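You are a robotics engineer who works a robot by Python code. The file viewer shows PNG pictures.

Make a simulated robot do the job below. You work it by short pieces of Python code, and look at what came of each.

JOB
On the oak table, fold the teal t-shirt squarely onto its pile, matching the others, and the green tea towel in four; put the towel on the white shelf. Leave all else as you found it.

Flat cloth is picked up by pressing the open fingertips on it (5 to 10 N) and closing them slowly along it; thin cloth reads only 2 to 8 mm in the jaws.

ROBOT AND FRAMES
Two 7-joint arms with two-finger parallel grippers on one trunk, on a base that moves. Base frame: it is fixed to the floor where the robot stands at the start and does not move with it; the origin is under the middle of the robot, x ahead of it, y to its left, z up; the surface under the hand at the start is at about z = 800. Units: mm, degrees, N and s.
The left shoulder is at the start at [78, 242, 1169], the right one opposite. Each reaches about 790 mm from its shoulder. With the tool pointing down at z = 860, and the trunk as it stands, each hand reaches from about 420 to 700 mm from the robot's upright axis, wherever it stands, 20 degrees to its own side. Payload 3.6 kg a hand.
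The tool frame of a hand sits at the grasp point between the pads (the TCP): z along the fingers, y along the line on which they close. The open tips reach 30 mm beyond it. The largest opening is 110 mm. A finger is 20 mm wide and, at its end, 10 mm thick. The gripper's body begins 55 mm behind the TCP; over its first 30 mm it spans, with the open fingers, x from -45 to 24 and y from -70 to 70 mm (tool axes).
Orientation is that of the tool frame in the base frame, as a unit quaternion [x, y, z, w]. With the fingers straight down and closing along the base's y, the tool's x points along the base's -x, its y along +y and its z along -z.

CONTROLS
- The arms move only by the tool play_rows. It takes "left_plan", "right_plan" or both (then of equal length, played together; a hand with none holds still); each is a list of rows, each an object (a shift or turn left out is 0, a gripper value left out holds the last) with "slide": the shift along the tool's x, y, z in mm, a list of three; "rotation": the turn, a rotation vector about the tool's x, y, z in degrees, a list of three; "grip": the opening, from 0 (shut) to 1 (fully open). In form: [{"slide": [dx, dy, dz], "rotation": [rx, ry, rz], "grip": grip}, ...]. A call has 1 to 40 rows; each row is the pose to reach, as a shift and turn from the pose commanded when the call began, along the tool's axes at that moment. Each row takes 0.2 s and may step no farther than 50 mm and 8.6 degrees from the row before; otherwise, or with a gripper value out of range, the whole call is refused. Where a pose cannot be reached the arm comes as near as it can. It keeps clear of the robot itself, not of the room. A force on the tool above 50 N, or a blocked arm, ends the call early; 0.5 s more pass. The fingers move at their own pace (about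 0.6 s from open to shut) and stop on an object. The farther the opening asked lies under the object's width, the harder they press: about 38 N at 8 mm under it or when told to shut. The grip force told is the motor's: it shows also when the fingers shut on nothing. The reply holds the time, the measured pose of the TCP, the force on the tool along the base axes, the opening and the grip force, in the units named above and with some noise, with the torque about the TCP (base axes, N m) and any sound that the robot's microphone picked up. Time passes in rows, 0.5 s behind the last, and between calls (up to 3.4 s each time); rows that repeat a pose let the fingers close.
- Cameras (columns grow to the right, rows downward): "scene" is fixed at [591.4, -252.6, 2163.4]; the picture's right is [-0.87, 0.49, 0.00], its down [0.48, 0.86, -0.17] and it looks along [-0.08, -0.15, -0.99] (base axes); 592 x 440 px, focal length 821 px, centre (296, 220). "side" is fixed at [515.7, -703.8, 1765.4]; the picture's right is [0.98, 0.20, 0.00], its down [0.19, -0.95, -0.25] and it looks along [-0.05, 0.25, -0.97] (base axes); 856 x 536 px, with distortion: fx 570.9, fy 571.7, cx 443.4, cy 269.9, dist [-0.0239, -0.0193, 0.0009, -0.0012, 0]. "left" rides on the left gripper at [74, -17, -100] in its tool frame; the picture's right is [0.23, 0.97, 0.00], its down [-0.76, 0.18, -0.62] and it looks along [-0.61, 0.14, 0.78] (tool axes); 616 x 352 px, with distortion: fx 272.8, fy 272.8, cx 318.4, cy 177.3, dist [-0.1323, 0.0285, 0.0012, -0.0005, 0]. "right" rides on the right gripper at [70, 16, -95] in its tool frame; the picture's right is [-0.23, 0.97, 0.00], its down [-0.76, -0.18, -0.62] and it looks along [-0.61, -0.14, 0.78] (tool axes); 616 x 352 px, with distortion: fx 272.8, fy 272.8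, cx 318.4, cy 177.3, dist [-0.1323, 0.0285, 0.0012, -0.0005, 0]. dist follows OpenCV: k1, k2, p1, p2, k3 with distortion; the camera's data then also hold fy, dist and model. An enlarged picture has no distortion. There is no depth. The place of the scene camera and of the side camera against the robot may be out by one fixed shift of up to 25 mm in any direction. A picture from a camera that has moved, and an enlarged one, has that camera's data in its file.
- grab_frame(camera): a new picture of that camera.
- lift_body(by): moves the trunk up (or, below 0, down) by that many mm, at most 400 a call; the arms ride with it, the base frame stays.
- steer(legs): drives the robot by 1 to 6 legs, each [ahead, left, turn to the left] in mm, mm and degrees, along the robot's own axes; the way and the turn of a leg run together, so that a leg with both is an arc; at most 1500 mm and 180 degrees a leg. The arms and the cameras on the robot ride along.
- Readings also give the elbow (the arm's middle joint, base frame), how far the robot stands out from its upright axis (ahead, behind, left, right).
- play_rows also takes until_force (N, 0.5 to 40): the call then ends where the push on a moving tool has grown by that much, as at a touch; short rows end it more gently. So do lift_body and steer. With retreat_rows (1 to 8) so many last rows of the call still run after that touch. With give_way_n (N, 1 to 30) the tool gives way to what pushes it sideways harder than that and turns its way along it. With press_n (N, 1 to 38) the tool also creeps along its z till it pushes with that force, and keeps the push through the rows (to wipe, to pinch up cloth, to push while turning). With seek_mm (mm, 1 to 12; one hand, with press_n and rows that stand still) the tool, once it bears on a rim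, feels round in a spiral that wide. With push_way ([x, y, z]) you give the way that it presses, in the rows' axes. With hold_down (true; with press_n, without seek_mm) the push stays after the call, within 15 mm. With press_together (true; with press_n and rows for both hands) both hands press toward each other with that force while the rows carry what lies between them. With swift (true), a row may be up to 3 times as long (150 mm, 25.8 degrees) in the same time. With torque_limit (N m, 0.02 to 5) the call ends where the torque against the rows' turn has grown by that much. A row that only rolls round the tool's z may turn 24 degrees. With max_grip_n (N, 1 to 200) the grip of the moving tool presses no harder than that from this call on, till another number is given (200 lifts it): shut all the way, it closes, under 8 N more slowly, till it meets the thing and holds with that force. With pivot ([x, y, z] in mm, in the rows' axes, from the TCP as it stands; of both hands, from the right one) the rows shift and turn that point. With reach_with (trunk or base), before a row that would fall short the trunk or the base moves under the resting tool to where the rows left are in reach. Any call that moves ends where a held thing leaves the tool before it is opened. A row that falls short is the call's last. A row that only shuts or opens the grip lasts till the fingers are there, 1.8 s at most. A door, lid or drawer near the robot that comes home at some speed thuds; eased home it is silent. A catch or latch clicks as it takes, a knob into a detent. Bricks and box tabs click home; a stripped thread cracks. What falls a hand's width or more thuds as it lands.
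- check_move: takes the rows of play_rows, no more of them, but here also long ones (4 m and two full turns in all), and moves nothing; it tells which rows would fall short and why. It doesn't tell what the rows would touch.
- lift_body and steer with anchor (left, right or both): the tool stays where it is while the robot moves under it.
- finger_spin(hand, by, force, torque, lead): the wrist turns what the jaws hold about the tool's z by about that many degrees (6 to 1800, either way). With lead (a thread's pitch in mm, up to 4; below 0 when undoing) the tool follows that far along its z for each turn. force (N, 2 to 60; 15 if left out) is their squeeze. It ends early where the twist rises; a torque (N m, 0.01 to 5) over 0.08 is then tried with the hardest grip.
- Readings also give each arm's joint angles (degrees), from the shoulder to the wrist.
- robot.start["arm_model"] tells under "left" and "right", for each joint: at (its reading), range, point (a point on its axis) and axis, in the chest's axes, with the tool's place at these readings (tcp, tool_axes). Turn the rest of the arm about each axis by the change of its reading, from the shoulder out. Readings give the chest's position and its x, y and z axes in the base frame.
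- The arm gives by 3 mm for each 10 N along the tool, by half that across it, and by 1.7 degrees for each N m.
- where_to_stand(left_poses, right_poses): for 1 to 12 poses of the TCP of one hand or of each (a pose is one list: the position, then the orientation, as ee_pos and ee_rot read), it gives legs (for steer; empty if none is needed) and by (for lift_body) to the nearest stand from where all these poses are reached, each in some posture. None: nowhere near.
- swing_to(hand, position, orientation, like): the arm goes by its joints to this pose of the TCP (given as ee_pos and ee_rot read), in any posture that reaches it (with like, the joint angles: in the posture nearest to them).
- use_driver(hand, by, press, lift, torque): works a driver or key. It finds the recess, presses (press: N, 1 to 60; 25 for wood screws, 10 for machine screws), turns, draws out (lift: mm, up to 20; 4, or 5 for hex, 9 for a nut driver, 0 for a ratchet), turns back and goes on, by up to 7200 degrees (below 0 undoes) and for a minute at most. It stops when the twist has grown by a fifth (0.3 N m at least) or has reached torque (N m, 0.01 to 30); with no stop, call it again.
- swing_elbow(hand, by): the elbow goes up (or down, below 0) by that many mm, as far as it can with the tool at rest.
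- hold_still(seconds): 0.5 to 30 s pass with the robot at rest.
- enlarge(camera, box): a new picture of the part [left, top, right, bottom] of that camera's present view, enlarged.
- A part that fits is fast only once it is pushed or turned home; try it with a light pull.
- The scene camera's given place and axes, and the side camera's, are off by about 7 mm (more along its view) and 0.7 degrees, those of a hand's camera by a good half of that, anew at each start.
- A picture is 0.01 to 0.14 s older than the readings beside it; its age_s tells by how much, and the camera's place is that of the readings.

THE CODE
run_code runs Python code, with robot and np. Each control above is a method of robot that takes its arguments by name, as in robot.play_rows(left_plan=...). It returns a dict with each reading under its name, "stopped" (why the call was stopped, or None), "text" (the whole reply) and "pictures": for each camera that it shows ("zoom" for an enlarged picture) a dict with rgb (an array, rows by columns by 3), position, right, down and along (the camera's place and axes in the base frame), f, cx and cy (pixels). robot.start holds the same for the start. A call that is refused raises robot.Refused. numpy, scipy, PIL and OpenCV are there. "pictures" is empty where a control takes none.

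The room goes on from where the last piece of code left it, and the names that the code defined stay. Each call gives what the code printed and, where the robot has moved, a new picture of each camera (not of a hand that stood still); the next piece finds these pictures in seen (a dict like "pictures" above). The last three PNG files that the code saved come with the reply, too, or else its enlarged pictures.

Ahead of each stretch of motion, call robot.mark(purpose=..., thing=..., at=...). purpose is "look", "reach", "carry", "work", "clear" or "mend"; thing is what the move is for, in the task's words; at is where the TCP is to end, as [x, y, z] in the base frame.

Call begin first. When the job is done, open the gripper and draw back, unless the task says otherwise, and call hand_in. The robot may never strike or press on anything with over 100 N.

Request:
begin()

```text
The code runs in /workdir/runs/start0.
clock: 0.0
left_ee_pos: [346.8, -42.6, 1044.2]
left_ee_rot: [-0.001, 1.0, -0.001, 0.001]
left_ft_force: [0.0, 0.0, 0.0]
left_wrist_torque: [0.0, 0.0, 0.0]
left_gripper_width: 110.0
left_gripper_force: 0.0
left_joint angles: [117.1, 5.8, -93.6, 109.1, -104.4, 99.4, -108.7]
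left_elbow: [377.2, 244.0, 1262.9]
right_ee_pos: [360.5, -444.4, 979.0]
right_ee_rot: [0.0, 1.0, 0.001, 0.0]
right_ft_force: [0.0, 0.0, 0.0]
right_wrist_torque: [0.0, 0.0, 0.0]
right_gripper_width: 110.0
right_gripper_force: 0.1
right_joint angles: [35.8, 95.7, -29.8, 120.8, 124.5, -102.0, 59.7]
right_elbow: [93.3, -553.8, 1195.0]
trunk travel left (down, up): [-285.0, 478.0]
robot x, y, heading: [0.1, -0.0, -0.1]
stands out: [440.0, 270.0, 310.0, 620.0]
chest position: [58.5, -0.2, 1171.8]
chest axes: [[0.9868, 0.0, -0.1617], [0.0, 1.0, 0.0002], [0.1617, -0.0002, 0.9868]]
at 0 s; pictures: scene, right, left, side
```

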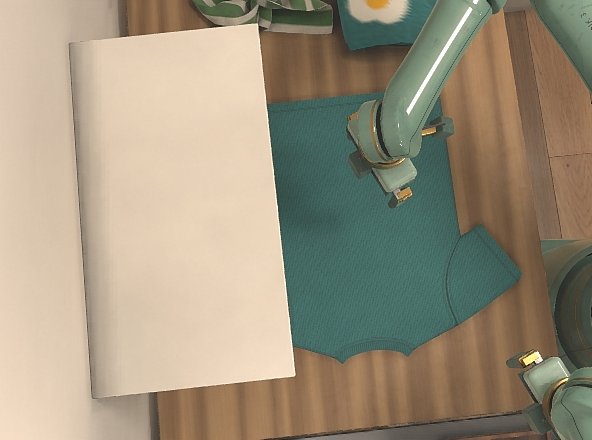

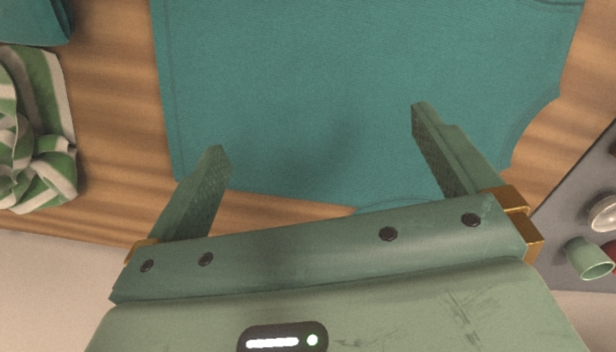

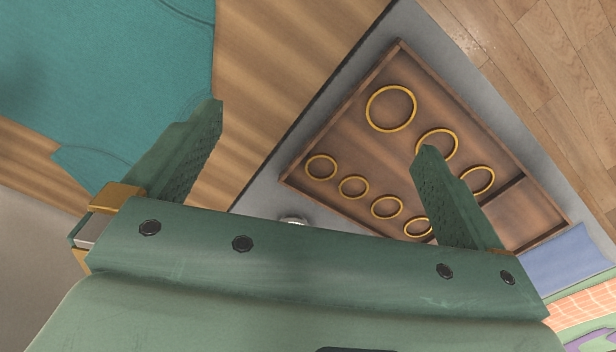

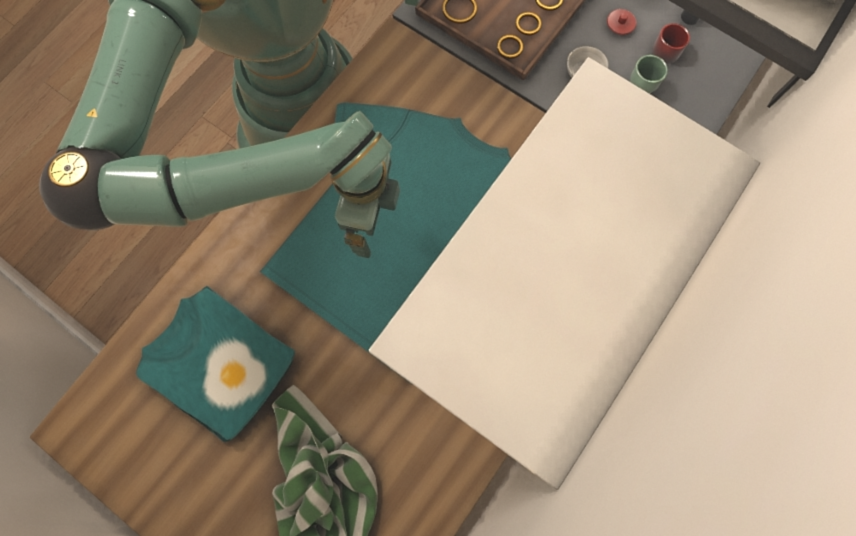

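```python
import numpy as np, cv2, json
from PIL import Image
S=robot.start
for k,v in S.items():
    if k=='pictures':
        for c,p in v.items():
            print(c,{a:(b if a!='rgb' else b.shape) for a,b in p.items()})
    elif k!='text': print(k,v)
```

```text
stopped None
clock 0.0
left_ee_pos [346.8, -42.6, 1044.2]
left_ee_rot [-0.001, 1.0, -0.001, 0.001]
left_ft_force [0.0, 0.0, 0.0]
left_wrist_torque [0.0, 0.0, 0.0]
left_gripper_width 110.0
left_gripper_force 0.0
left_joint angles [117.1, 5.8, -93.6, 109.1, -104.4, 99.4, -108.7]
left_elbow [377.2, 244.0, 1262.9]
right_ee_pos [360.5, -444.4, 979.0]
right_ee_rot [0.0, 1.0, 0.001, 0.0]
right_ft_force [0.0, 0.0, 0.0]
right_wrist_torque [0.0, 0.0, 0.0]
right_gripper_width 110.0
right_gripper_force 0.1
right_joint angles [35.8, 95.7, -29.8, 120.8, 124.5, -102.0, 59.7]
right_elbow [93.3, -553.8, 1195.0]
trunk travel left (down, up) [-285.0, 478.0]
robot x, y, heading [0.1, -0.0, -0.1]
stands out [440.0, 270.0, 310.0, 620.0]
chest position [58.5, -0.2, 1171.8]
chest axes [[0.9868, 0.0, -0.1617], [0.0, 1.0, 0.0002], [0.1617, -0.0002, 0.9868]]
scene {'position': array([ 591.4, -252.6, 2163.4]), 'right': array([-0.8719,  0.4896,  0.    ]), 'down': array([ 0.4826,  0.8594, -0.1689]), 'along': array([-0.0827, -0.1473, -0.9856]), 'f': 821.1, 'cx': 296.0, 'cy': 220.0, 'age_s': 0.043, 'rgb': (440, 592, 3)}
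right {'position': array([ 291.1, -428.9, 1074. ]), 'right': array([0.2267, 0.9739, 0.0024]), 'down': array([ 0.7613, -0.1788,  0.6233]), 'along': array([ 0.6075, -0.1395, -0.782 ]), 'f': 272.8, 'cx': 318.4, 'cy': 177.3, 'fy': 272.8, 'dist': array([-0.1323,  0.0285,  0.0012, -0.0005,  0.    ]), 'model': 'radial', 'age_s': 0.015, 'rgb': (352, 616, 3)}
left {'position': array([ 273.2,  -59.9, 1144.6]), 'right': array([-0.23  ,  0.9732, -0.0015]), 'down': array([0.7597, 0.1805, 0.6247]), 'along': array([ 0.6083,  0.1426, -0.7808]), 'f': 272.8, 'cx': 318.4, 'cy': 177.3, 'fy': 272.8, 'dist': array([-0.1323,  0.0285,  0.0012, -0.0005,  0.    ]), 'model': 'radial', 'age_s': 0.037, 'rgb': (352, 616, 3)}
side {'position': array([ 515.7, -703.8, 1765.4]), 'right': array([0.9797, 0.2006, 0.    ]), 'down': array([ 0.1941, -0.9476, -0.2538]), 'along': array([-0.0509,  0.2486, -0.9673]), 'f': 570.9, 'cx': 443.4, 'cy': 269.9, 'fy': 571.7, 'dist': array([-0.0239, -0.0193,  0.0009, -0.0012,  0.    ]), 'model': 'radial', 'age_s': 0.02, 'rgb': (536, 856, 3)}
arm_model {'left': {'at': [117.1, 5.81, -93.6, 109.13, -104.39, 99.37, -108.69], 'range': [[-66.0, 170.0], [-23.0, 147.0], [-147.0, 147.0], [2.0, 144.0], [-164.0, 164.0], [-164.0, 164.0], [-172.0, 172.0]], 'point': [[19.4, 174.0, 0.2], [19.4, 242.0, 0.1], [102.3, 251.5, 42.6], [299.1, 244.6, 141.4], [308.2, 148.4, 139.3], [273.3, -41.8, 108.4], [282.4, -41.9, 54.1]], 'axis': [[0.0, -1.0, 0.0002], [-0.456, 0.0002, 0.89], [-0.8854, -0.1013, -0.4537], [0.4495, 0.0622, -0.8911], [0.1782, 0.9713, 0.1577], [0.7266, 0.2798, 0.6275], [-0.1643, 0.0019, 0.9864]], 'slides': [False, False, False, False, False, False, False], 'tcp': [304.6, -42.1, -79.0], 'tool_axes': [[-0.9864, -0.0016, -0.1643], [-0.0013, 1.0, -0.0021], [0.1643, -0.0019, -0.9864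]]}, 'right': {'at': [35.83, 95.71, -29.84, 120.83, 124.51, -101.96, 59.72], 'range': [[-66.0, 170.0], [-23.0, 147.0], [-147.0, 147.0], [2.0, 144.0], [-164.0, 164.0], [-164.0, 164.0], [-172.0, 172.0]], 'point': [[19.4, -173.4, 0.2], [19.4, -241.4, 0.3], [14.0, -334.6, 7.8], [30.2, -553.3, 28.6], [124.9, -535.9, 36.8], [297.7, -444.3, 46.7], [306.7, -444.3, -7.6]], 'axis': [[0.0, -1.0, 0.0002], [-0.8105, -0.0001, -0.5858], [-0.0583, -0.995, 0.0808], [-0.1022, 0.0865, 0.991], [0.8826, 0.4675, 0.0502], [0.8191, -0.4364, -0.3725], [0.1627, 0.0014, -0.9867]], 'slides': [False, False, False, False, False, False, False], 'tcp': [328.7, -444.1, -140.8], 'tool_axes': [[-0.9867, 0.0006, -0.1627], [0.0004, 1.0, 0.0015], [0.1627, 0.0014, -0.9867]]}}
at 0 s; pictures: none, as the robot has not moved
```

```python
from scipy.spatial.transform import Rotation as R
def ray(p,uv):
    uv=np.atleast_2d(np.array(uv,float))
    K=np.array([[p['f'],0,p['cx']],[0,p.get('fy',p['f']),p['cy']],[0,0,1]])
    if p.get('dist') is not None:
        n=cv2.undistortPointsIter(uv.reshape(-1,1,2),K,np.array(p['dist'],float),None,None,(3,50,1e-9)).reshape(-1,2)
    else:
        n=np.c_[(uv[:,0]-K[0,2])/K[0,0],(uv[:,1]-K[1,2])/K[1,1]]
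    d=n[:,:1]*np.array(p['right'])+n[:,1:]*np.array(p['down'])+np.array(p['along'])
    return d/np.linalg.norm(d,axis=1)[:,None]
def onz(p,uv,z):
    d=ray(p,uv); o=np.array(p['position'])
    return o+d*((z-o[2])/d[:,2])[:,None]
def proj(p,X):
    X=np.atleast_2d(np.array(X,float))-np.array(p['position'])
    z=X@np.array(p['along']); x=X@np.array(p['right'])/z; y=X@np.array(p['down'])/z
    if p.get('dist') is not None:
        k1,k2,p1,p2,k3=p['dist']; r2=x*x+y*y; s=1+k1*r2+k2*r2**2+k3*r2**3
        x,y=x*s+2*p1*x*y+p2*(r2+2*x*x), y*s+p1*(r2+2*y*y)+2*p2*x*y
        bad=(r2>2.2)|(z<=0); x=np.where(bad,-1e3,x)
    return np.c_[p['f']*x+p['cx'],p.get('fy',p['f'])*y+p['cy']]
def tri(*obs):
    A=np.zeros((3,3));b=np.zeros(3);L=[]
    for p,uv in obs:
        d=ray(p,uv)[0];o=np.array(p['position']);M=np.eye(3)-np.outer(d,d);A+=M;b+=M@o;L.append((M,o))
    X=np.linalg.solve(A,b)
    return X.round(1),[round(float(np.linalg.norm(M@(X-o))),1) for M,o in L]
def save(p,name,s=1):
    im=p['rgb'] if isinstance(p,dict) else p
    im=Image.fromarray(np.array(im).astype(np.uint8))
    if s!=1: im=im.resize((int(im.width*s),int(im.height*s)),Image.BICUBIC)
    im.save(name)
np.set_printoptions(suppress=True,precision=1)
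P0=S['pictures']
z1=robot.enlarge(camera='side',box=[110,260,330,460])['pictures']['zoom']
z2=robot.enlarge(camera='side',box=[230,366,450,536])['pictures']['zoom']
z3=robot.enlarge(camera='scene',box=[230,60,560,390])['pictures']['zoom']
print(z1['rgb'].shape,z2['rgb'].shape,z3['rgb'].shape)
print('shelf', tri((P0['scene'],(258,24)),(P0['side'],(369,350))), tri((P0['scene'],(295,376)),(P0['side'],(588,58))),tri((P0['scene'],(69,43)),(P0['side'],(556,488))),tri((P0['scene'],(91,398)),(P0['side'],(759,162))))
print('shirt', tri((P0['scene'],(342,363)),(P0['side'],(507,149))), tri((P0['scene'],(410,356)),(P0['side'],(460,119))),tri((P0['scene'],(522,274)),(P0['side'],(337,103))))
```

```text
(537, 856, 3) (537, 856, 3) (440, 592, 3)
shelf (array([ 424.6, -649.9, 1162.3]), [0.1, 0.1]) (array([ 603.7, -237.6, 1143.7]), [2.3, 2.3]) (array([ 645. , -748.2, 1154.3]), [4.4, 4.4]) (array([ 830. , -335.4, 1141. ]), [1.1, 1.1])
shirt (array([ 531.1, -213.4,  816.9]), [2.7, 2.7]) (array([ 432.3, -169.2,  814.5]), [5.6, 5.6]) (array([ 207.9, -193.7,  834.2]), [4.3, 4.3])
at 0 s; pictures: 002_zoom.png, 003_zoom.png, 004_zoom.png
```

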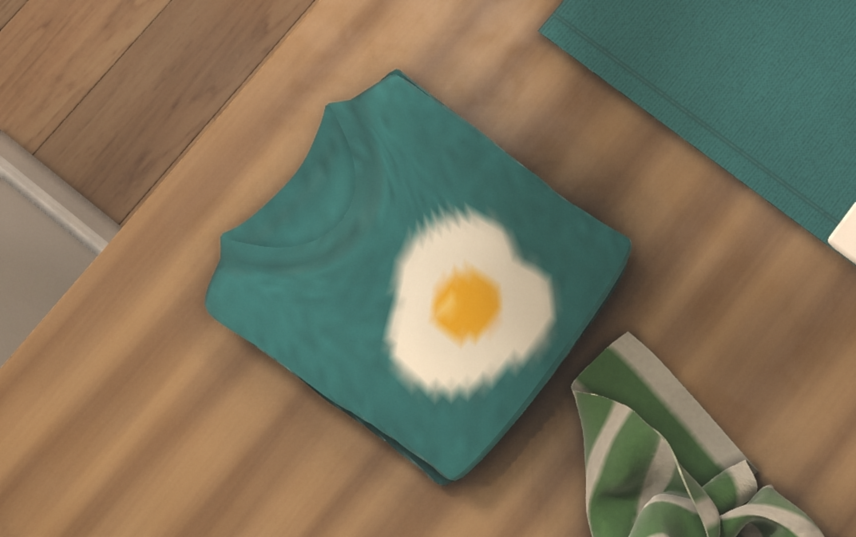

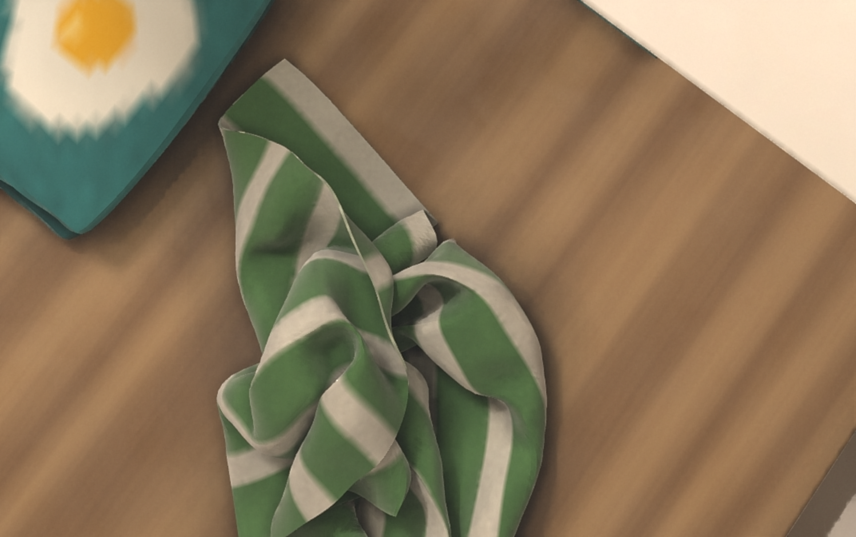

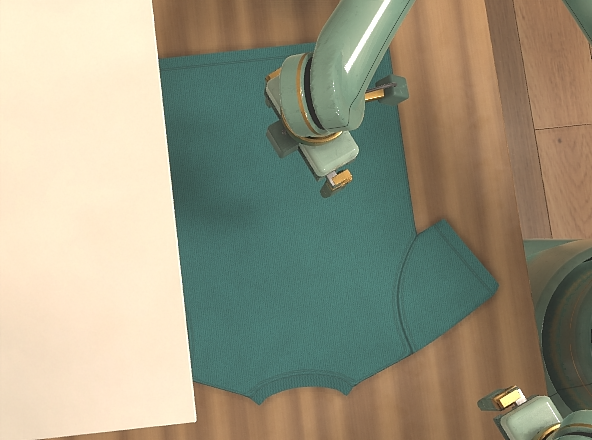

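```python
e=onz(P0['side'],[(31,437),(100,352),(340,84),(391,19)],800); print(e)
e2=onz(P0['scene'],[(503,10),(545,300)],800); print(e2)
d=e[-1]-e[0]; print(np.degrees(np.arctan2(d[1],d[0])))
d=e2[-1]-e2[0]; print(np.degrees(np.arctan2(d[1],d[0])))
TH=np.radians(-24.0)
def setframe(th):
    global TH,U,V,RT
    TH=np.radians(th);U=np.array([np.cos(TH),np.sin(TH),0]);V=np.array([-np.sin(TH),np.cos(TH),0]);RT=np.c_[U,V,[0,0,1]]
setframe(-24)
def T2B(t): return np.array(t,float)@RT.T
def B2T(b): return np.array(b,float)@RT
def rect(p,z=800,ur=(150,1050),vr=(-1150,300),s=0.8,grid=100,name=None):
    # picture: up = +u (towards wall), left = +v
    W=int((vr[1]-vr[0])*s);H=int((ur[1]-ur[0])*s)
    vv,uu=np.meshgrid(vr[1]-np.arange(W)/s,ur[1]-np.arange(H)/s)
    X=T2B(np.c_[uu.ravel(),vv.ravel(),np.full(uu.size,z)])
    q=proj(p,X).astype(np.float32).reshape(H,W,2)
    im=cv2.remap(np.array(p['rgb']).astype(np.uint8),q[...,0],q[...,1],cv2.INTER_CUBIC)
    if grid:
        ov=im.copy()
        for u in range(int(np.ceil(ur[0]/grid))*grid,int(ur[1]),grid):
            y=int(round((ur[1]-u)*s));cv2.line(ov,(0,y),(W,y),(255,255,0),1)
        for v in range(int(np.ceil(vr[0]/grid))*grid,int(vr[1]),grid):
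            x=int(round((vr[1]-v)*s));cv2.line(ov,(x,0),(x,H),(255,255,0),1)
        im=cv2.addWeighted(ov,0.35,im,0.65,0)
        for u in range(int(np.ceil(ur[0]/grid))*grid,int(ur[1]),grid):
            y=int(round((ur[1]-u)*s));cv2.putText(im,str(u),(2,y-2),0,0.4,(255,255,255),1)
        for v in range(int(np.ceil(vr[0]/grid))*grid,int(vr[1]),grid):
            x=int(round((vr[1]-v)*s));cv2.putText(im,str(v),(x+2,H-4),0,0.4,(255,255,255),1)
    if name: save(im,name)
    return im
rect(P0['scene'],name='a.png');rect(P0['side'],name='b.png')
a=rect(P0['right'],s=0.6);b=rect(P0['left'],s=0.6);save(np.vstack([a,b]),'c.png')
```

```text
[[-146.  -871.7  800. ]
 [ -78.4 -713.8  800. ]
 [ 196.7 -134.4  800. ]
 [ 259.6   28.6  800. ]]
[[ -24.8 -605.1  800. ]
 [ 183.1 -137.1  800. ]]
65.74936385086794
66.04819001905597
at 0 s; pictures: a.png, b.png, c.png
```

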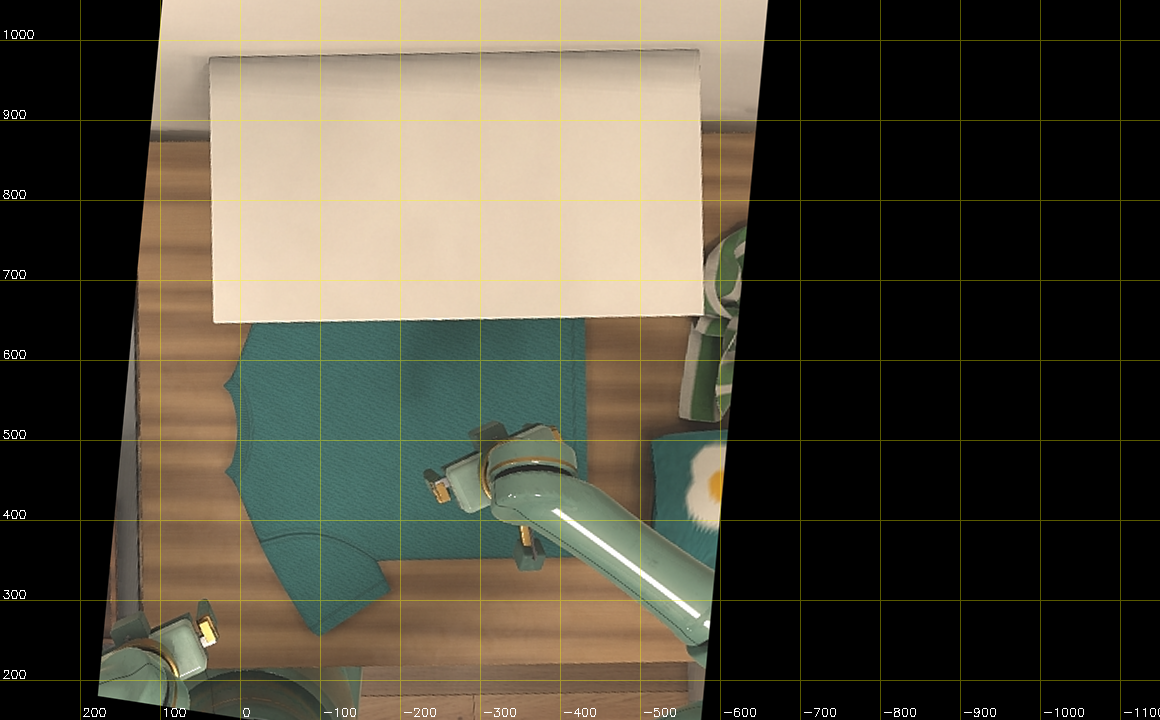

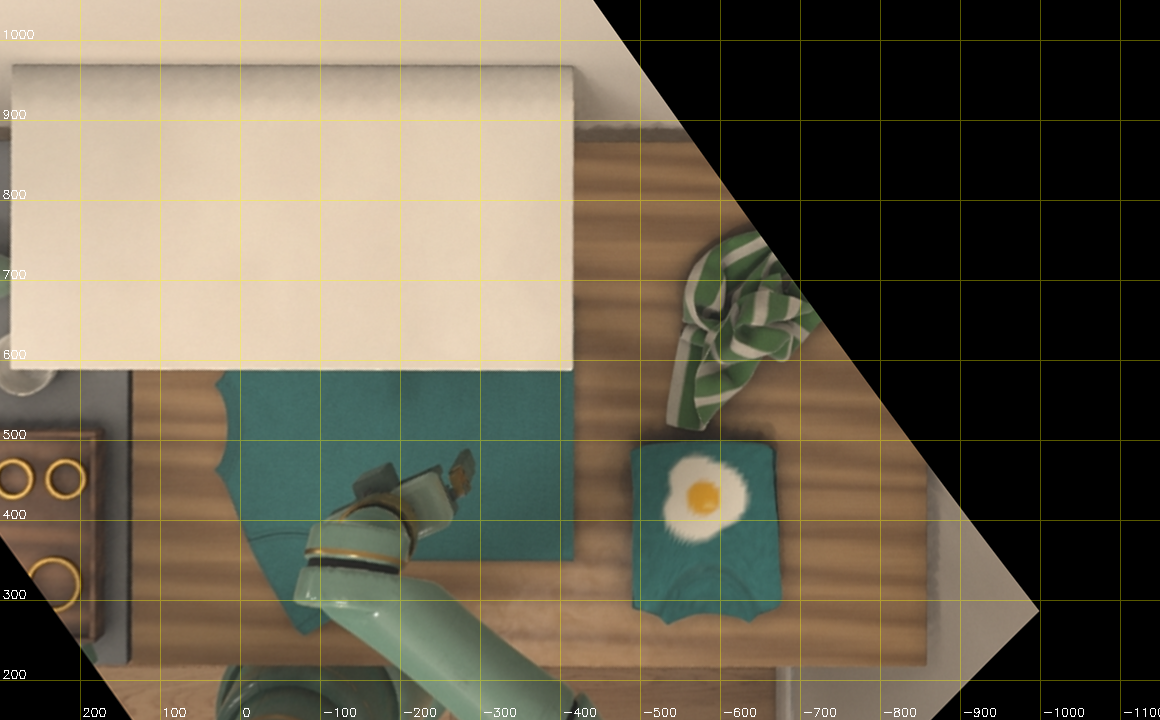

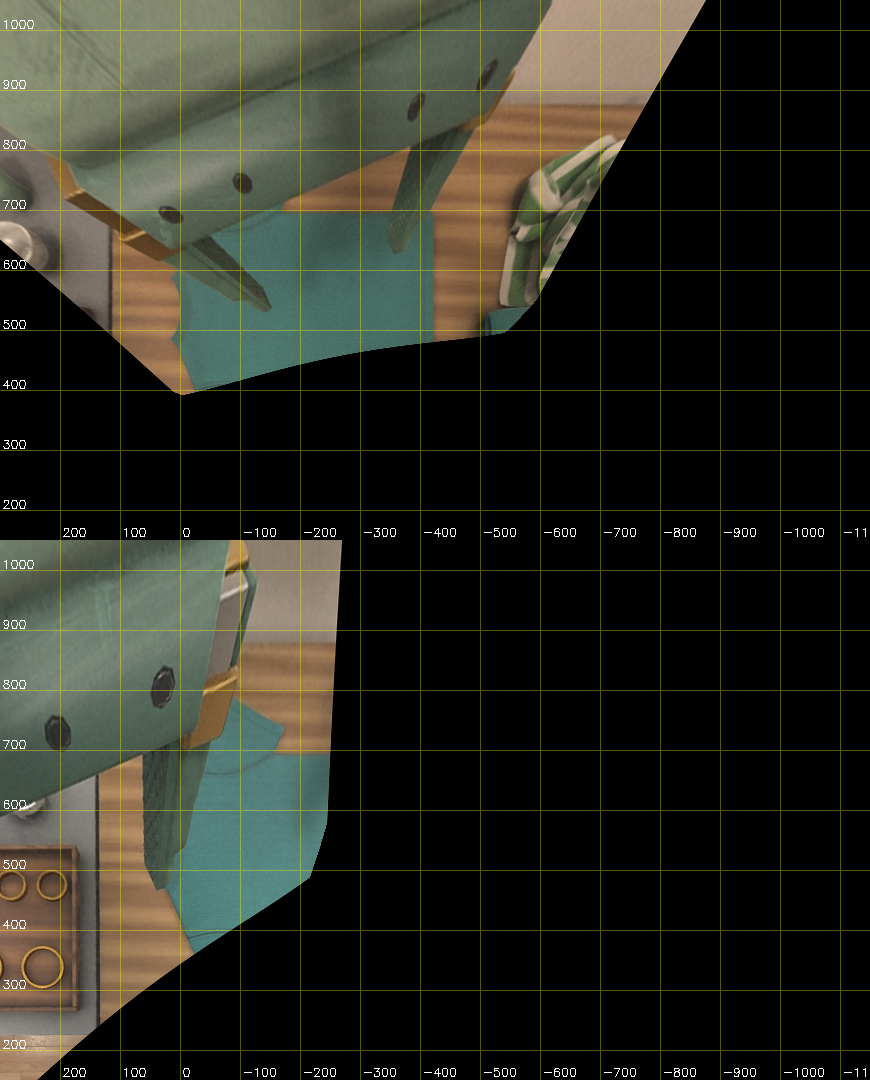

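```python
def ori(yaw=0,tilt=0,roll=0):
    """table frame. yaw about z (0: closing along v, camera toward robot); tilt>0: tool points away from its camera side (about closing axis); roll: about tool x"""
    base=R.from_quat([0,1,0,0])
    return R.from_euler('z',np.degrees(TH)+yaw,degrees=True)*R.from_euler('y',-tilt,degrees=True)*R.from_euler('x',roll,degrees=True)*base
print(B2T(ori(0,30).apply([0,0,1])).round(2).tolist())
def pose(t,o): return [float(x) for x in T2B(t)]+[float(x) for x in o.as_quat()]
tests={
'near':([pose([275,-105,830],ori(0,30)),pose([600,-105,840],ori(0,-20))],[pose([365,-400,830],ori(0,30)),pose([505,-400,840],ori(0,-20))]),
'near_vert':([pose([275,-105,830],ori(0,0)),pose([600,-105,840],ori(0,0))],[pose([365,-400,830],ori(0,0)),pose([505,-400,840],ori(0,0))]),
'far':([pose([775,-105,830],ori(0,0)),pose([445,-105,840],ori(0,40))],[pose([680,-400,830],ori(0,0)),pose([540,-400,840],ori(0,40))]),
}
for k,(l,r) in tests.items():
    o=robot.where_to_stand(left_poses=l,right_poses=r); print(k,o['text'])
o=robot.check_move(left_plan=[{'slide':[0,0,200]}],right_plan=[{'slide':[0,0,140]}]);print(o)
z=robot.enlarge(camera='side',box=[0,200,300,536])
z=robot.enlarge(camera='side',box=[160,0,420,170])
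```

```text
[0.5, -0.0, -0.87]
near legs: None
by: None
near_vert legs: [[0.0, -225.0, 0.0], [0.0, 0.0, -30.0]]
by: 100.0
far legs: None
by: None
{'stopped': None, 'text': 'every row is in reach', 'every row is in reach': '', 'pictures': {}}
at 0 s; pictures: scene, side, 009_zoom.png, 010_zoom.png
```

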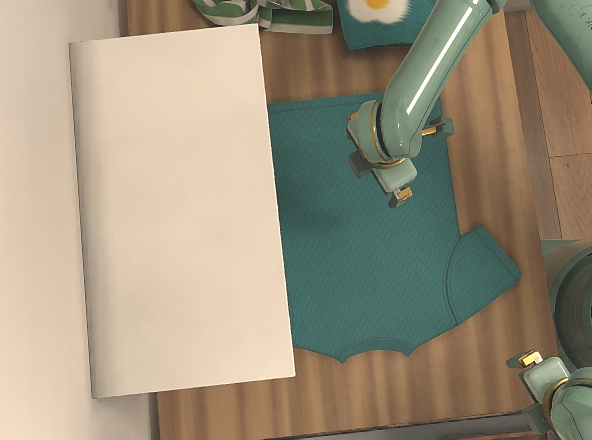

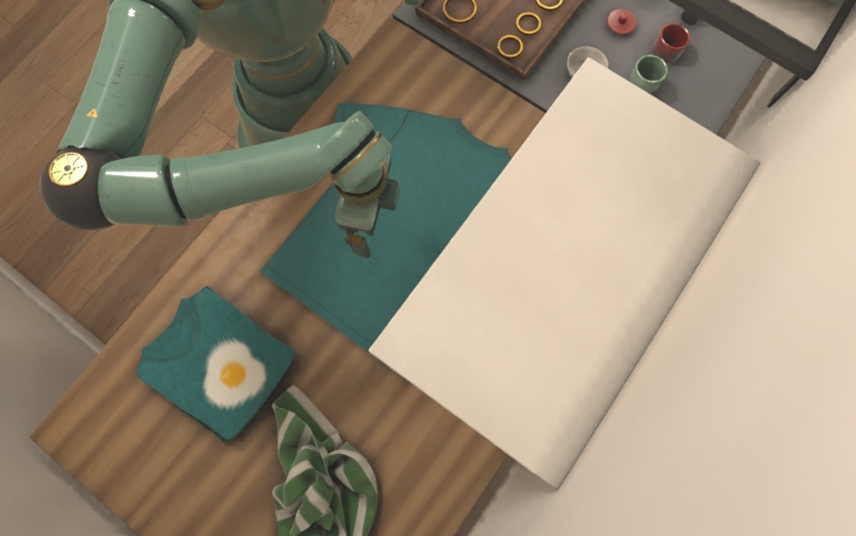

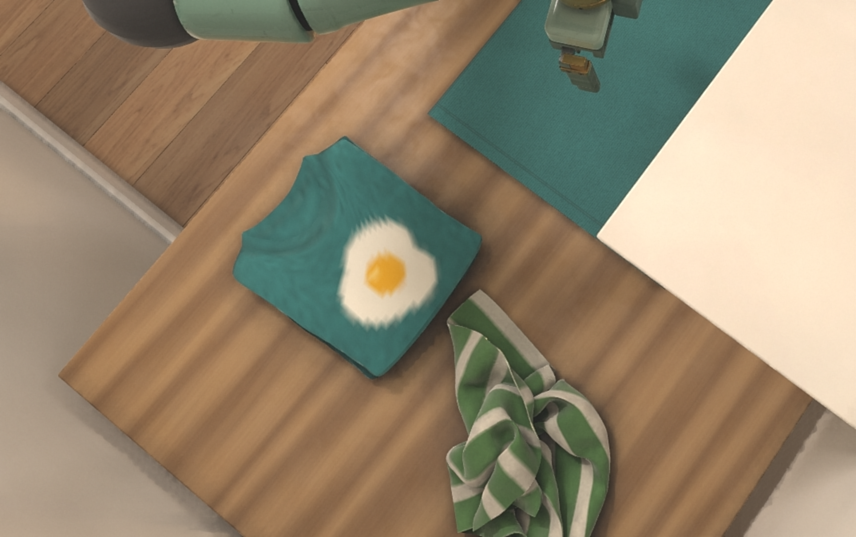

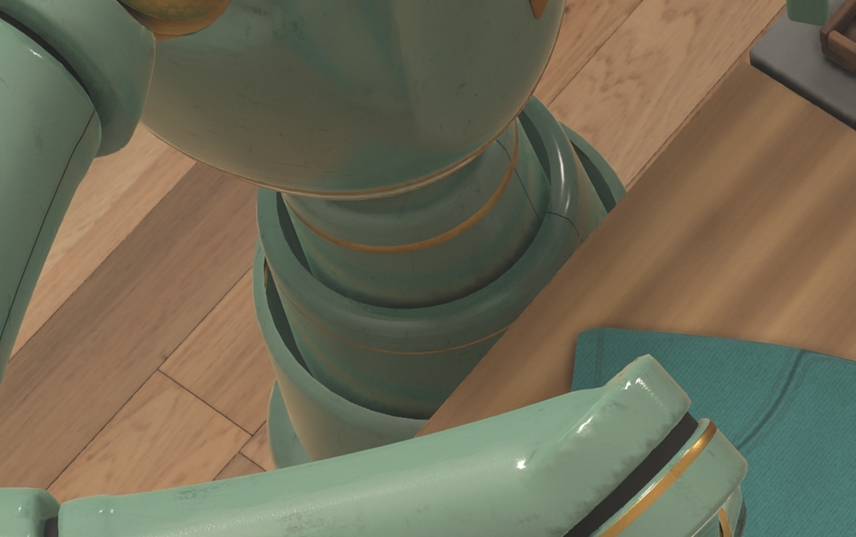

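```python
AM=S['arm_model']
def fk_chest(h,q):
    m=AM[h];Rm=np.eye(3);t=np.zeros(3);pts=[];axs=[]
    for i in range(7):
        a=np.array(m['axis'][i]);a=a/np.linalg.norm(a);p=np.array(m['point'][i])
        pts.append(Rm@p+t);axs.append(Rm@a)
        Ri=R.from_rotvec(a*np.radians(q[i]-m['at'][i])).as_matrix()
        t=t+Rm@(p-Ri@p);Rm=Rm@Ri
    return Rm@np.array(m['tcp'])+t,Rm@np.array(m['tool_axes']).T,np.array(pts),np.array(axs)
def chest_of(o): return np.array(o['chest position']),np.array(o['chest axes']).T
def chest_at(u,v,hd,dz=0,pitch=9.3):
    Rz=R.from_euler('z',np.degrees(TH)+hd,degrees=True)
    return T2B([u,v,0])+Rz.apply([58.5,0,1171.8+dz]),(Rz*R.from_euler('y',pitch,degrees=True)).as_matrix()
def fk(h,q,ch):
    p,Rm,pts,ax=fk_chest(h,q);return ch[0]+ch[1]@p,ch[1]@Rm,pts@ch[1].T+ch[0],ax@ch[1].T
def ik(h,pos,rot,ch,q0,it=60,center=0.0):
    q=np.array(q0,float);rg=np.array(AM[h]['range']);Rt=rot.as_matrix()
    for k in range(it):
        p,Rm,pts,ax=fk(h,q,ch)
        e=np.r_[(pos-p)/200,R.from_matrix(Rt@Rm.T).as_rotvec()]
        if np.abs(e).max()<2e-3 and (center==0 or k>it-2): break
        J=np.r_[np.cross(ax,p-pts).T/200,ax.T]
        w=np.ones(7)
        for _ in range(3):
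            Jw=J*w;dq=w*(Jw.T@np.linalg.solve(Jw@Jw.T+1e-3*np.eye(6),e))
            bad=((q+np.degrees(dq)>rg[:,1])|(q+np.degrees(dq)<rg[:,0]))&(w>0)&((q>=rg[:,1]-1e-6)|(q<=rg[:,0]+1e-6))
            if not bad.any():break
            w[bad]=0
        if center and k<it-10:
            x=(q-rg.mean(1))/(np.diff(rg,axis=1)[:,0]/2);N=np.eye(7)-np.linalg.pinv(J)@J
            dq=dq-center*N@(x**3)
        m=np.abs(dq).max()
        if m>0.3:dq*=0.3/m
        q=np.clip(q+np.degrees(dq),rg[:,0],rg[:,1])
    p,Rm,pts,ax=fk(h,q,ch)
    return q,np.linalg.norm(pos-p),np.degrees(R.from_matrix(Rt@Rm.T).magnitude()),pts
ch=chest_of(S)
for h in ('left','right'):
    p,Rm,pts,ax=fk(h,S[h+'_joint angles'],ch);print(h,p,S[h+'_ee_pos'],pts[3],S[h+'_elbow'])
def rel(cur,tp,tr):
    cp,cr=cur
    return {'slide':[float(x) for x in cr.inv().apply(np.array(tp)-cp)],'rotation':[float(x) for x in np.degrees((cr.inv()*tr).as_rotvec())]}
CUR={h:(np.array(S[h+'_ee_pos']),R.from_quat(S[h+'_ee_rot'])) for h in('left','right')}
# probe the reach in the robot's own frame
for h,sg in(('left',1),('right',-1)):
  for x,y,yaw,tilt in [(275,130,0,0),(300,130,0,0),(340,130,0,0),(380,130,0,0),(340,130,0,30),(420,130,0,30),(650,130,0,0),(700,130,0,0),(750,130,0,0),(750,130,0,30),(800,130,0,30),(580,130,0,-30),(300,130,90,0),(300,130,-90,0),(650,130,90,0),(650,130,-90,0)]:
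    o=robot.check_move(**{h+'_plan':[rel(CUR[h],[400,sg*200,930],ori(24)),rel(CUR[h],[x,sg*y,830],ori(24+yaw,tilt))]})
    print(h,x,y,yaw,tilt,o['text'][:330])
```

```text
left [ 346.4  -42.3 1044.6] [346.8, -42.6, 1044.2] [ 376.5  244.3 1263. ] [377.2, 244.0, 1262.9]
right [ 360.2 -444.5  979.7] [360.5, -444.4, 979.0] [  93.  -553.5 1195. ] [93.3, -553.8, 1195.0]
left 275 130 0 0 every row is in reach
left 300 130 0 0 every row is in reach
left 340 130 0 0 every row is in reach
left 380 130 0 0 every row is in reach
left 340 130 0 30 left hand would fall short: row 2 (row 2: joint 3, 5 at its end (1 is at the shoulder); short by 24.0 mm and 6.0 degrees; another posture of the arm reaches the last pose; with reach_with the robot looks for a place from which the rows are in reach)
left 420 130 0 30 every row is in reach
left 650 130 0 0 left hand would fall short: row 2 (row 2: joint 7 at its end (1 is at the shoulder); short by 15.0 mm and 0.0 degrees; another posture of the arm reaches the last pose; with reach_with the robot looks for a place from which the rows are in reach)
left 700 130 0 0 left hand would fall short: row 2 (row 2: joint 7 at its end (1 is at the shoulder); short by 67.0 mm and 0.0 degrees; the last pose is in reach with the trunk moved by -200.0 mm; with reach_with the robot looks for a place from which the rows are in reach)
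left 750 130 0 0 left hand would fall short: row 2 (row 2: joint 7 at its end (1 is at the shoulder); short by 118.0 mm and 0.0 degrees; the last pose is in reach with the trunk moved by -200.0 mm; with reach_with the robot looks for a place from which the rows are in reach)
left 750 130 0 30 left hand would fall short: row 2 (row 2: joint 7 at its end (1 is at the shoulder); short by 11.0 mm and 1.0 degrees; the last pose is in reach with the trunk moved by -100.0 mm; with reach_with the robot looks for a place from which the rows are in reach)
left 800 130 0 30 left hand would fall short: row 2 (row 2: joint 7 at its end (1 is at the shoulder); short by 69.0 mm and 4.0 degrees; the last pose is in reach with the trunk moved by -200.0 mm; with reach_with the robot looks for a place from which the rows are in reach)
left 580 130 0 -30 left hand would fall short: row 2 (row 2: joint 7 at its end (1 is at the shoulder); short by 60.0 mm and 8.0 degrees; the last pose is in reach with the trunk moved by -50.0 mm; with reach_with the robot looks for a place from which the rows are in reach)
left 300 130 90 0 every row is in reach
left 300 130 -90 0 every row is in reach
left 650 130 90 0 every row is in reach
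left 650 130 -90 0 left hand would fall short: row 2 (row 2: joint 7 at its end (1 is at the shoulder); short by 168.0 mm and 54.0 degrees; another posture of the arm reaches the last pose; with reach_with the robot looks for a place from which the rows are in reach)
right 275 130 0 0 right hand would fall short: row 2 (row 2: the arm would meet the other arm; short by 96.0 mm and 0.0 degrees; another posture of the arm reaches the last pose; with reach_with the robot looks for a place from which the rows are in reach)
right 300 130 0 0 right hand would fall short: row 2 (row 2: the arm would meet the other arm; short by 69.0 mm and 0.0 degrees; the last pose is in reach with the trunk moved by -50.0 mm; with reach_with the robot looks for a place from which the rows are in reach)
right 340 130 0 0 right hand would fall short: row 2 (row 2: the arm would meet the other arm; short by 64.0 mm and 0.0 degrees; the last pose is in reach with the trunk moved by 50.0 mm; with reach_with the robot looks for a place from which the rows are in reach)
right 380 130 0 0 right hand would fall short: row 2 (row 2: the arm would meet the other arm; short by 36.0 mm and 0.0 degrees; the last pose is in reach with the trunk moved by 50.0 mm; with reach_with the robot looks for a place from which the rows are in reach)
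right 340 130 0 30 every row is in reach
right 420 130 0 30 right hand would fall short: row 2 (row 2: the arm would meet the other arm; short by 59.0 mm and 15.0 degrees; the last pose is in reach with the trunk moved by 50.0 mm; with reach_with the robot looks for a place from which the rows are in reach)
right 650 130 0 0 every row is in reach
right 700 130 0 0 right hand would fall short: row 2 (row 2: the arm is stretched; short by 47.0 mm and 0.0 degrees; the last pose is in reach with the trunk moved by -200.0 mm; with reach_with the robot looks for a place from which the rows are in reach)
right 750 130 0 0 right hand would fall short: row 2 (row 2: the arm is stretched; short by 94.0 mm and 0.0 degrees; the last pose is in reach with the trunk moved by -200.0 mm; with reach_with the robot looks for a place from which the rows are in reach)
right 750 130 0 30 right hand would fall short: row 2 (row 2: the arm is stretched; short by 12.0 mm and 1.0 degrees; the last pose is in reach with the trunk moved by -100.0 mm; with reach_with the robot looks for a place from which the rows are in reach)
right 800 130 0 30 right hand would fall short: row 2 (row 2: the arm is stretched; short by 69.0 mm and 5.0 degrees; the last pose is in reach with the trunk moved by -200.0 mm; with reach_with the robot looks for a place from which the rows are in reach)
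right 580 130 0 -30 right hand would fall short: row 2 (row 2: the arm is stretched; short by 21.0 mm and 3.0 degrees; the last pose is in reach with the trunk moved by -50.0 mm; with reach_with the robot looks for a place from which the rows are in reach)
right 300 130 90 0 right hand would fall short: row 2 (row 2: the arm would meet the other arm; short by 69.0 mm and 40.0 degrees; the last pose is in reach with the trunk moved by -50.0 mm; with reach_with the robot looks for a place from which the rows are in reach)
right 300 130 -90 0 right hand would fall short: row 2 (row 2: the arm would meet the other arm; short by 69.0 mm and 40.0 degrees; another posture of the arm reaches the last pose; with reach_with the robot looks for a place from which the rows are in reach)
right 650 130 90 0 every row is in reach
right 650 130 -90 0 every row is in reach
at 0 s; pictures: scene, side
```

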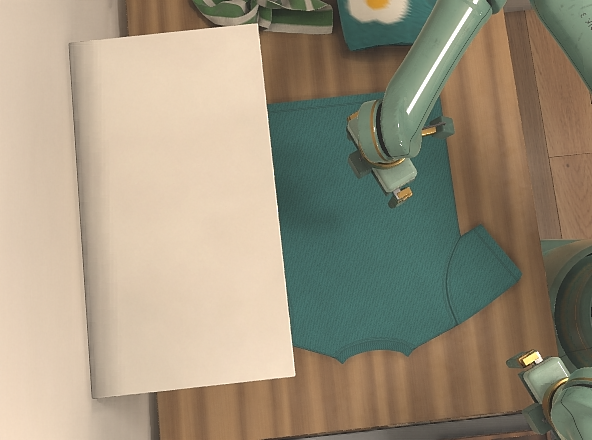

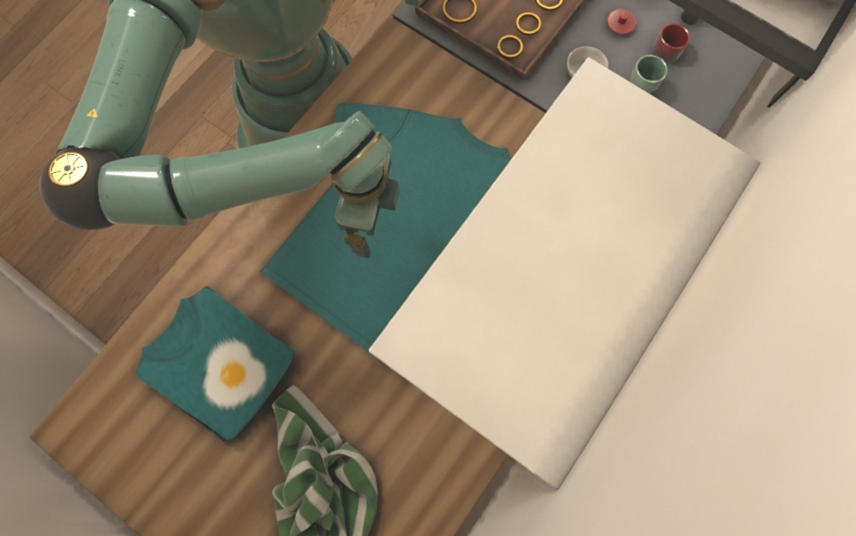

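```python
from scipy.interpolate import PchipInterpolator
from scipy.spatial.transform import Slerp
LAST=dict(S); GR={'left':1.0,'right':1.0}; LOG=[]
def upd(o):
    global LAST
    LAST={**LAST,**o}
    for h in('left','right'):
        if h+'_ee_pos' in o: CUR[h]=(np.array(o[h+'_ee_pos']),R.from_quat(o[h+'_ee_rot']))
    LOG.append(o); return o
def ang(r):
    # yaw, tilt, roll in the sense of ori()
    e=(R.from_euler('z',-TH)*r*R.from_quat([0,1,0,0]).inv()).as_euler('ZYX',degrees=True);return np.array([e[0],-e[1],e[2]])
def show(o=None):
    o=o or LAST
    print('stopped:',o.get('stopped'),'| t',o.get('clock'),'| base',B2T(list(LAST['robot x, y, heading'][:2])+[0])[:2],round(LAST['robot x, y, heading'][2]-np.degrees(TH),1),'chest',B2T(LAST['chest position']))
    for h in('left','right'):
        print(' ',h,B2T(CUR[h][0]),ang(CUR[h][1]),'w',LAST[h+'_gripper_width'],'gf',LAST[h+'_gripper_force'],'F',B2T(LAST[h+'_ft_force']),'elb',B2T(LAST[h+'_elbow']),'q',np.round(LAST[h+'_joint angles']).tolist())
    ex={k:v for k,v in o.items() if k not in S and k!='pictures'}
    if ex: print('  ',ex)
def build(plans,step=40,astep=7,ease=True,n=None):
    """plans: {hand:[(pos_table, rot, grip or None),...]}, the same count for both. smooth path through them"""
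    hs=list(plans);K=len(plans[hs[0]]);W={}
    for h in hs:
        P=[CUR[h][0]];Rr=[CUR[h][1]];G=[GR[h]]
        for w in plans[h]:
            P.append(T2B(w[0]));Rr.append(w[1] if len(w)>1 and w[1] is not None else Rr[-1]);G.append(w[2] if len(w)>2 and w[2] is not None else G[-1])
        W[h]=(np.array(P),Rr,np.array(G))
    d=np.array([max(max(np.linalg.norm(W[h][0][i+1]-W[h][0][i])/step,np.degrees((W[h][1][i].inv()*W[h][1][i+1]).magnitude())/astep,abs(W[h][2][i+1]-W[h][2][i])/0.35,0.05) for h in hs) for i in range(K)])
    s=np.r_[0,np.cumsum(d)];N=n or int(np.ceil(s[-1]+(1 if ease else 0)))
    while True:
        t=np.arange(1,N+1)/N
        if ease and N>2:
            a=min(1.5/N,0.5);vv=1/(1-a)
            t=np.where(t<a,vv*t*t/(2*a),np.where(t>1-a,1-vv*(1-t)**2/(2*a),vv*(t-a/2)))
        ss=np.clip(t*s[-1],0,s[-1]);out={};ok=True
        for h in hs:
            P,Rr,G=W[h];pp=PchipInterpolator(s,B2T(P))(ss);pp=T2B(pp);rr=Slerp(s,R.from_quat([r.as_quat() for r in Rr]))(ss);gg=np.interp(ss,s,G)
            if np.linalg.norm(np.diff(np.r_[[P[0]],pp],axis=0),axis=1).max()>49: ok=False
            pr=Rr[0];rows=[]
            for i in range(N):
                if np.degrees((pr.inv()*rr[i]).magnitude())>8.4: ok=False
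                pr=rr[i];r=rel(CUR[h],pp[i],rr[i])
                if abs(G-G[0]).max()>1e-6: r['grip']=float(np.clip(gg[i],0,1))
                rows.append(r)
            out[h+'_plan']=rows
        if ok: return out
        N+=1
def go(plans,step=40,astep=7,ease=True,n=None,dry=False,force=False,quiet=False,**kw):
    rows=build(plans,step,astep,ease,n)
    c=robot.check_move(**rows)
    if dry or 'every row is in reach' not in c['text']:
        print('check:',len(list(rows.values())[0]),'rows;',c['text'])
        if dry: return rows
        if not force: raise RuntimeError('not in reach')
    o=upd(robot.play_rows(**rows,**kw))
    for h in plans:
        g=rows[h+'_plan'][-1].get('grip')
        if g is not None: GR[h]=g
    if not quiet or o['stopped']: show(o)
    return o
def leg_to(u,v,hd):
    x,y,h=LAST['robot x, y, heading'];D=T2B([u,v,0])-[x,y,0];th=(np.degrees(TH)+hd)-h
    d=R.from_euler('z',-(h+th/2),degrees=True).apply(D);k=1 if abs(th)<1e-3 else np.radians(th/2)/np.sin(np.radians(th/2))
    return [float(d[0]*k),float(d[1]*k),float(th)]
print('wall foot',B2T(onz(P0['side'],[(0,256),(104,345)],0)))
print(leg_to(0,-215,0))
rows=go({'left':[(B2T([310,115,990]),ori(24),0.33)],'right':[(B2T([375,-180,980]),ori(24),0.33)]},dry=True)
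```

```text
wall foot [[-724.3 -864.2   -0. ]
 [-232.6 -868.6    0. ]]
[-44.94038102818246, -211.89444097396765, -23.900000000000002]
check: 8 rows; every row is in reach
at 0 s; pictures: scene, side
```

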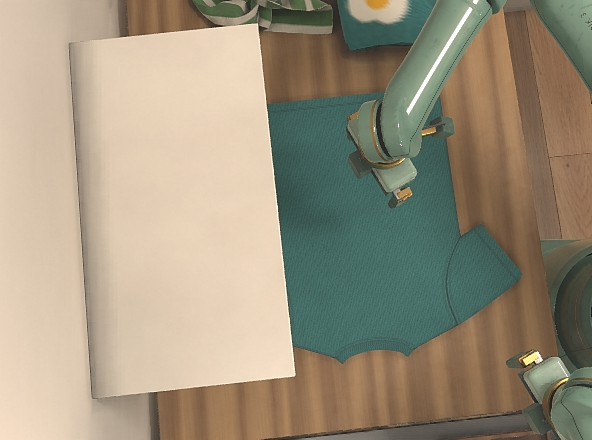

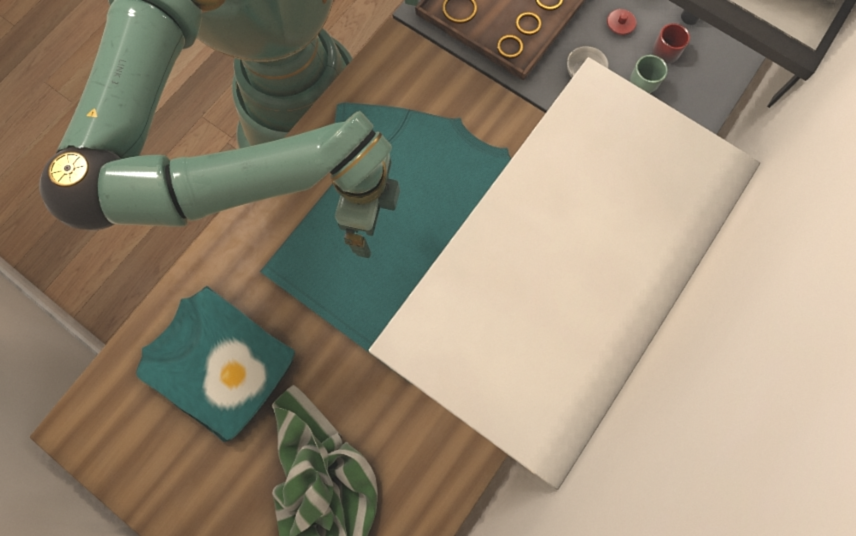

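```python
Z0={}
Z0['r_towel']=robot.enlarge(camera='right',box=[0,0,308,260])['pictures']['zoom']
Z0['l_sleeve']=robot.enlarge(camera='left',box=[0,0,308,240])['pictures']['zoom']
robot.mark(purpose='reach',thing='teal t-shirt',at=[float(x) for x in T2B([290,-110,980])])
go({'left':[(B2T([290,105,980]),ori(24),0.33)],'right':[(B2T([365,-180,980]),ori(24),0.33)]})
o=upd(robot.steer(legs=[leg_to(0,-215,0)]));show(o)
```

```text
stopped: None | t 2.1 | base [0.1 0. ] 23.9 chest [  53.5   23.7 1171.8]
  left [221.4 213.4 979.9] [24.1 -0.1 -0.2] w 35.9 gf 0.0 F [-0.2 -0.3  0.1] elb [ 165.2  491.7 1228. ] q [113.0, 32.0, -102.0, 142.0, -114.0, 93.0, -99.0]
  right [407.3 -15.8 979.7] [24.   0.2  0.1] w 36.0 gf 0.1 F [0.1 0.1 0. ] elb [ 454.8 -289.1 1086.1] q [75.0, 46.0, -63.0, 133.0, 136.0, -137.0, 134.0]
   {"left joints allow a turn about the tool's z of": [80.0, -310.0], "right joints allow a turn about the tool's z of": [50.0, -320.0]}
stopped: None | t 4.5 | base [   5.  -216.4] -0.1 chest [  59.3 -218.7 1171.8]
  left [ 290.6 -113.4  980.2] [ 0.1 -0.1 -0.1] w 35.9 gf 0.1 F [ 0.1 -0.2 -0.1] elb [ 351.5  164.4 1228.1] q [113.0, 32.0, -102.0, 142.0, -114.0, 93.0, -99.0]
  right [ 365.9 -398.5  980.4] [ 0.1 -0.   0. ] w 36.0 gf 0.1 F [-0.3 -0.1 -0.1] elb [ 299.1 -666.9 1087. ] q [76.0, 46.0, -63.0, 133.0, 136.0, -137.0, 134.0]
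at 4 s; pictures: scene, right, left, side, 047_zoom.png, 048_zoom.png
```

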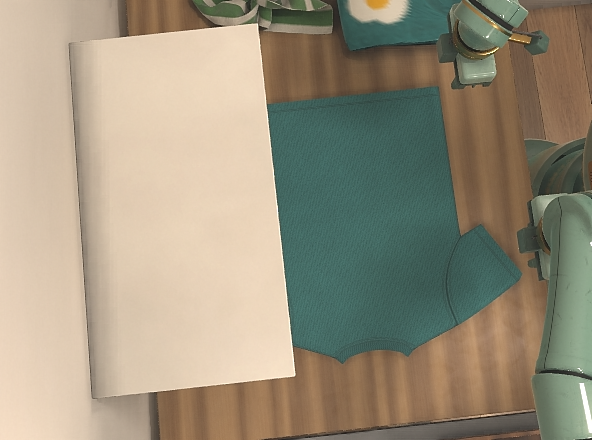

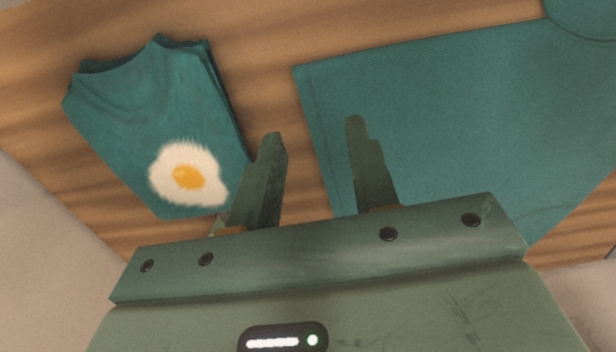

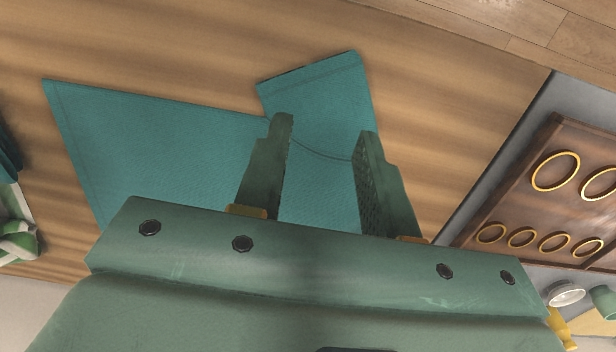

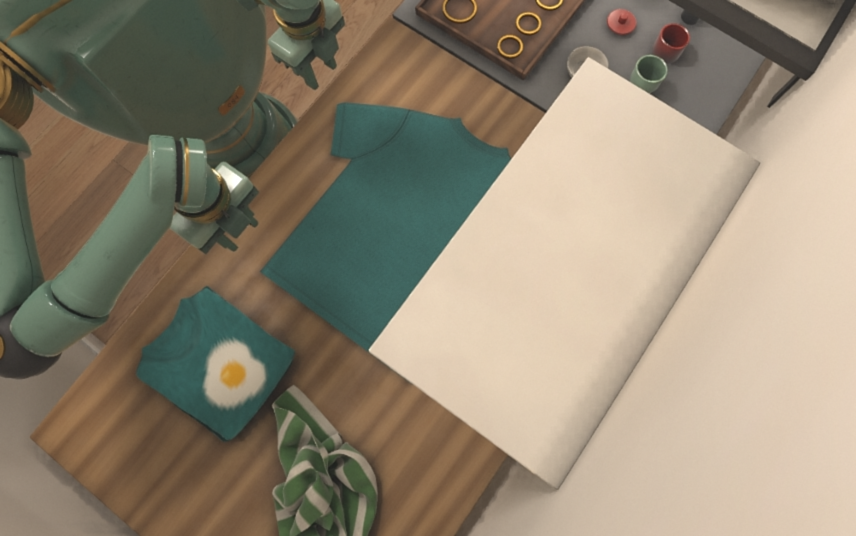

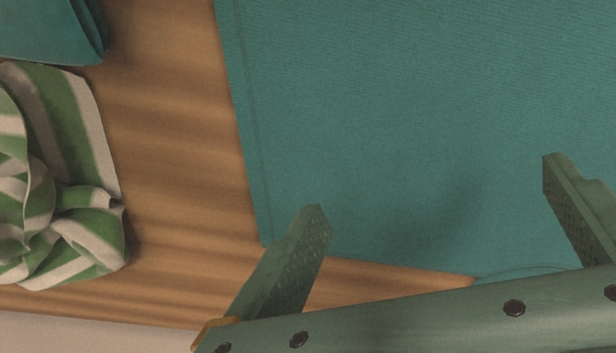

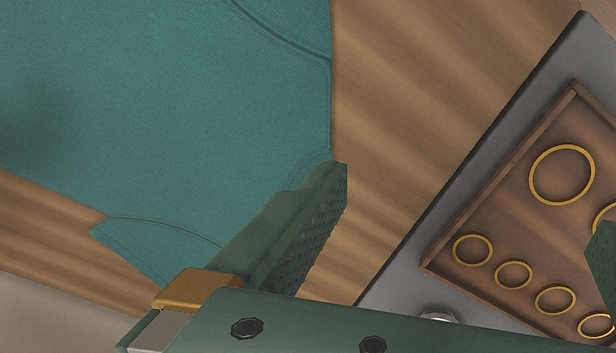

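```python
P1=dict(seen)
Z1={}
Z1['r_pile']=robot.enlarge(camera='right',box=[30,10,330,240])['pictures']['zoom']
save(P1['right'],'a.png',2);save(P1['left'],'b.png',2);save(Z1['r_pile'],'c.png',2)
```

```text
at 4 s; pictures: a.png, b.png, c.png
```

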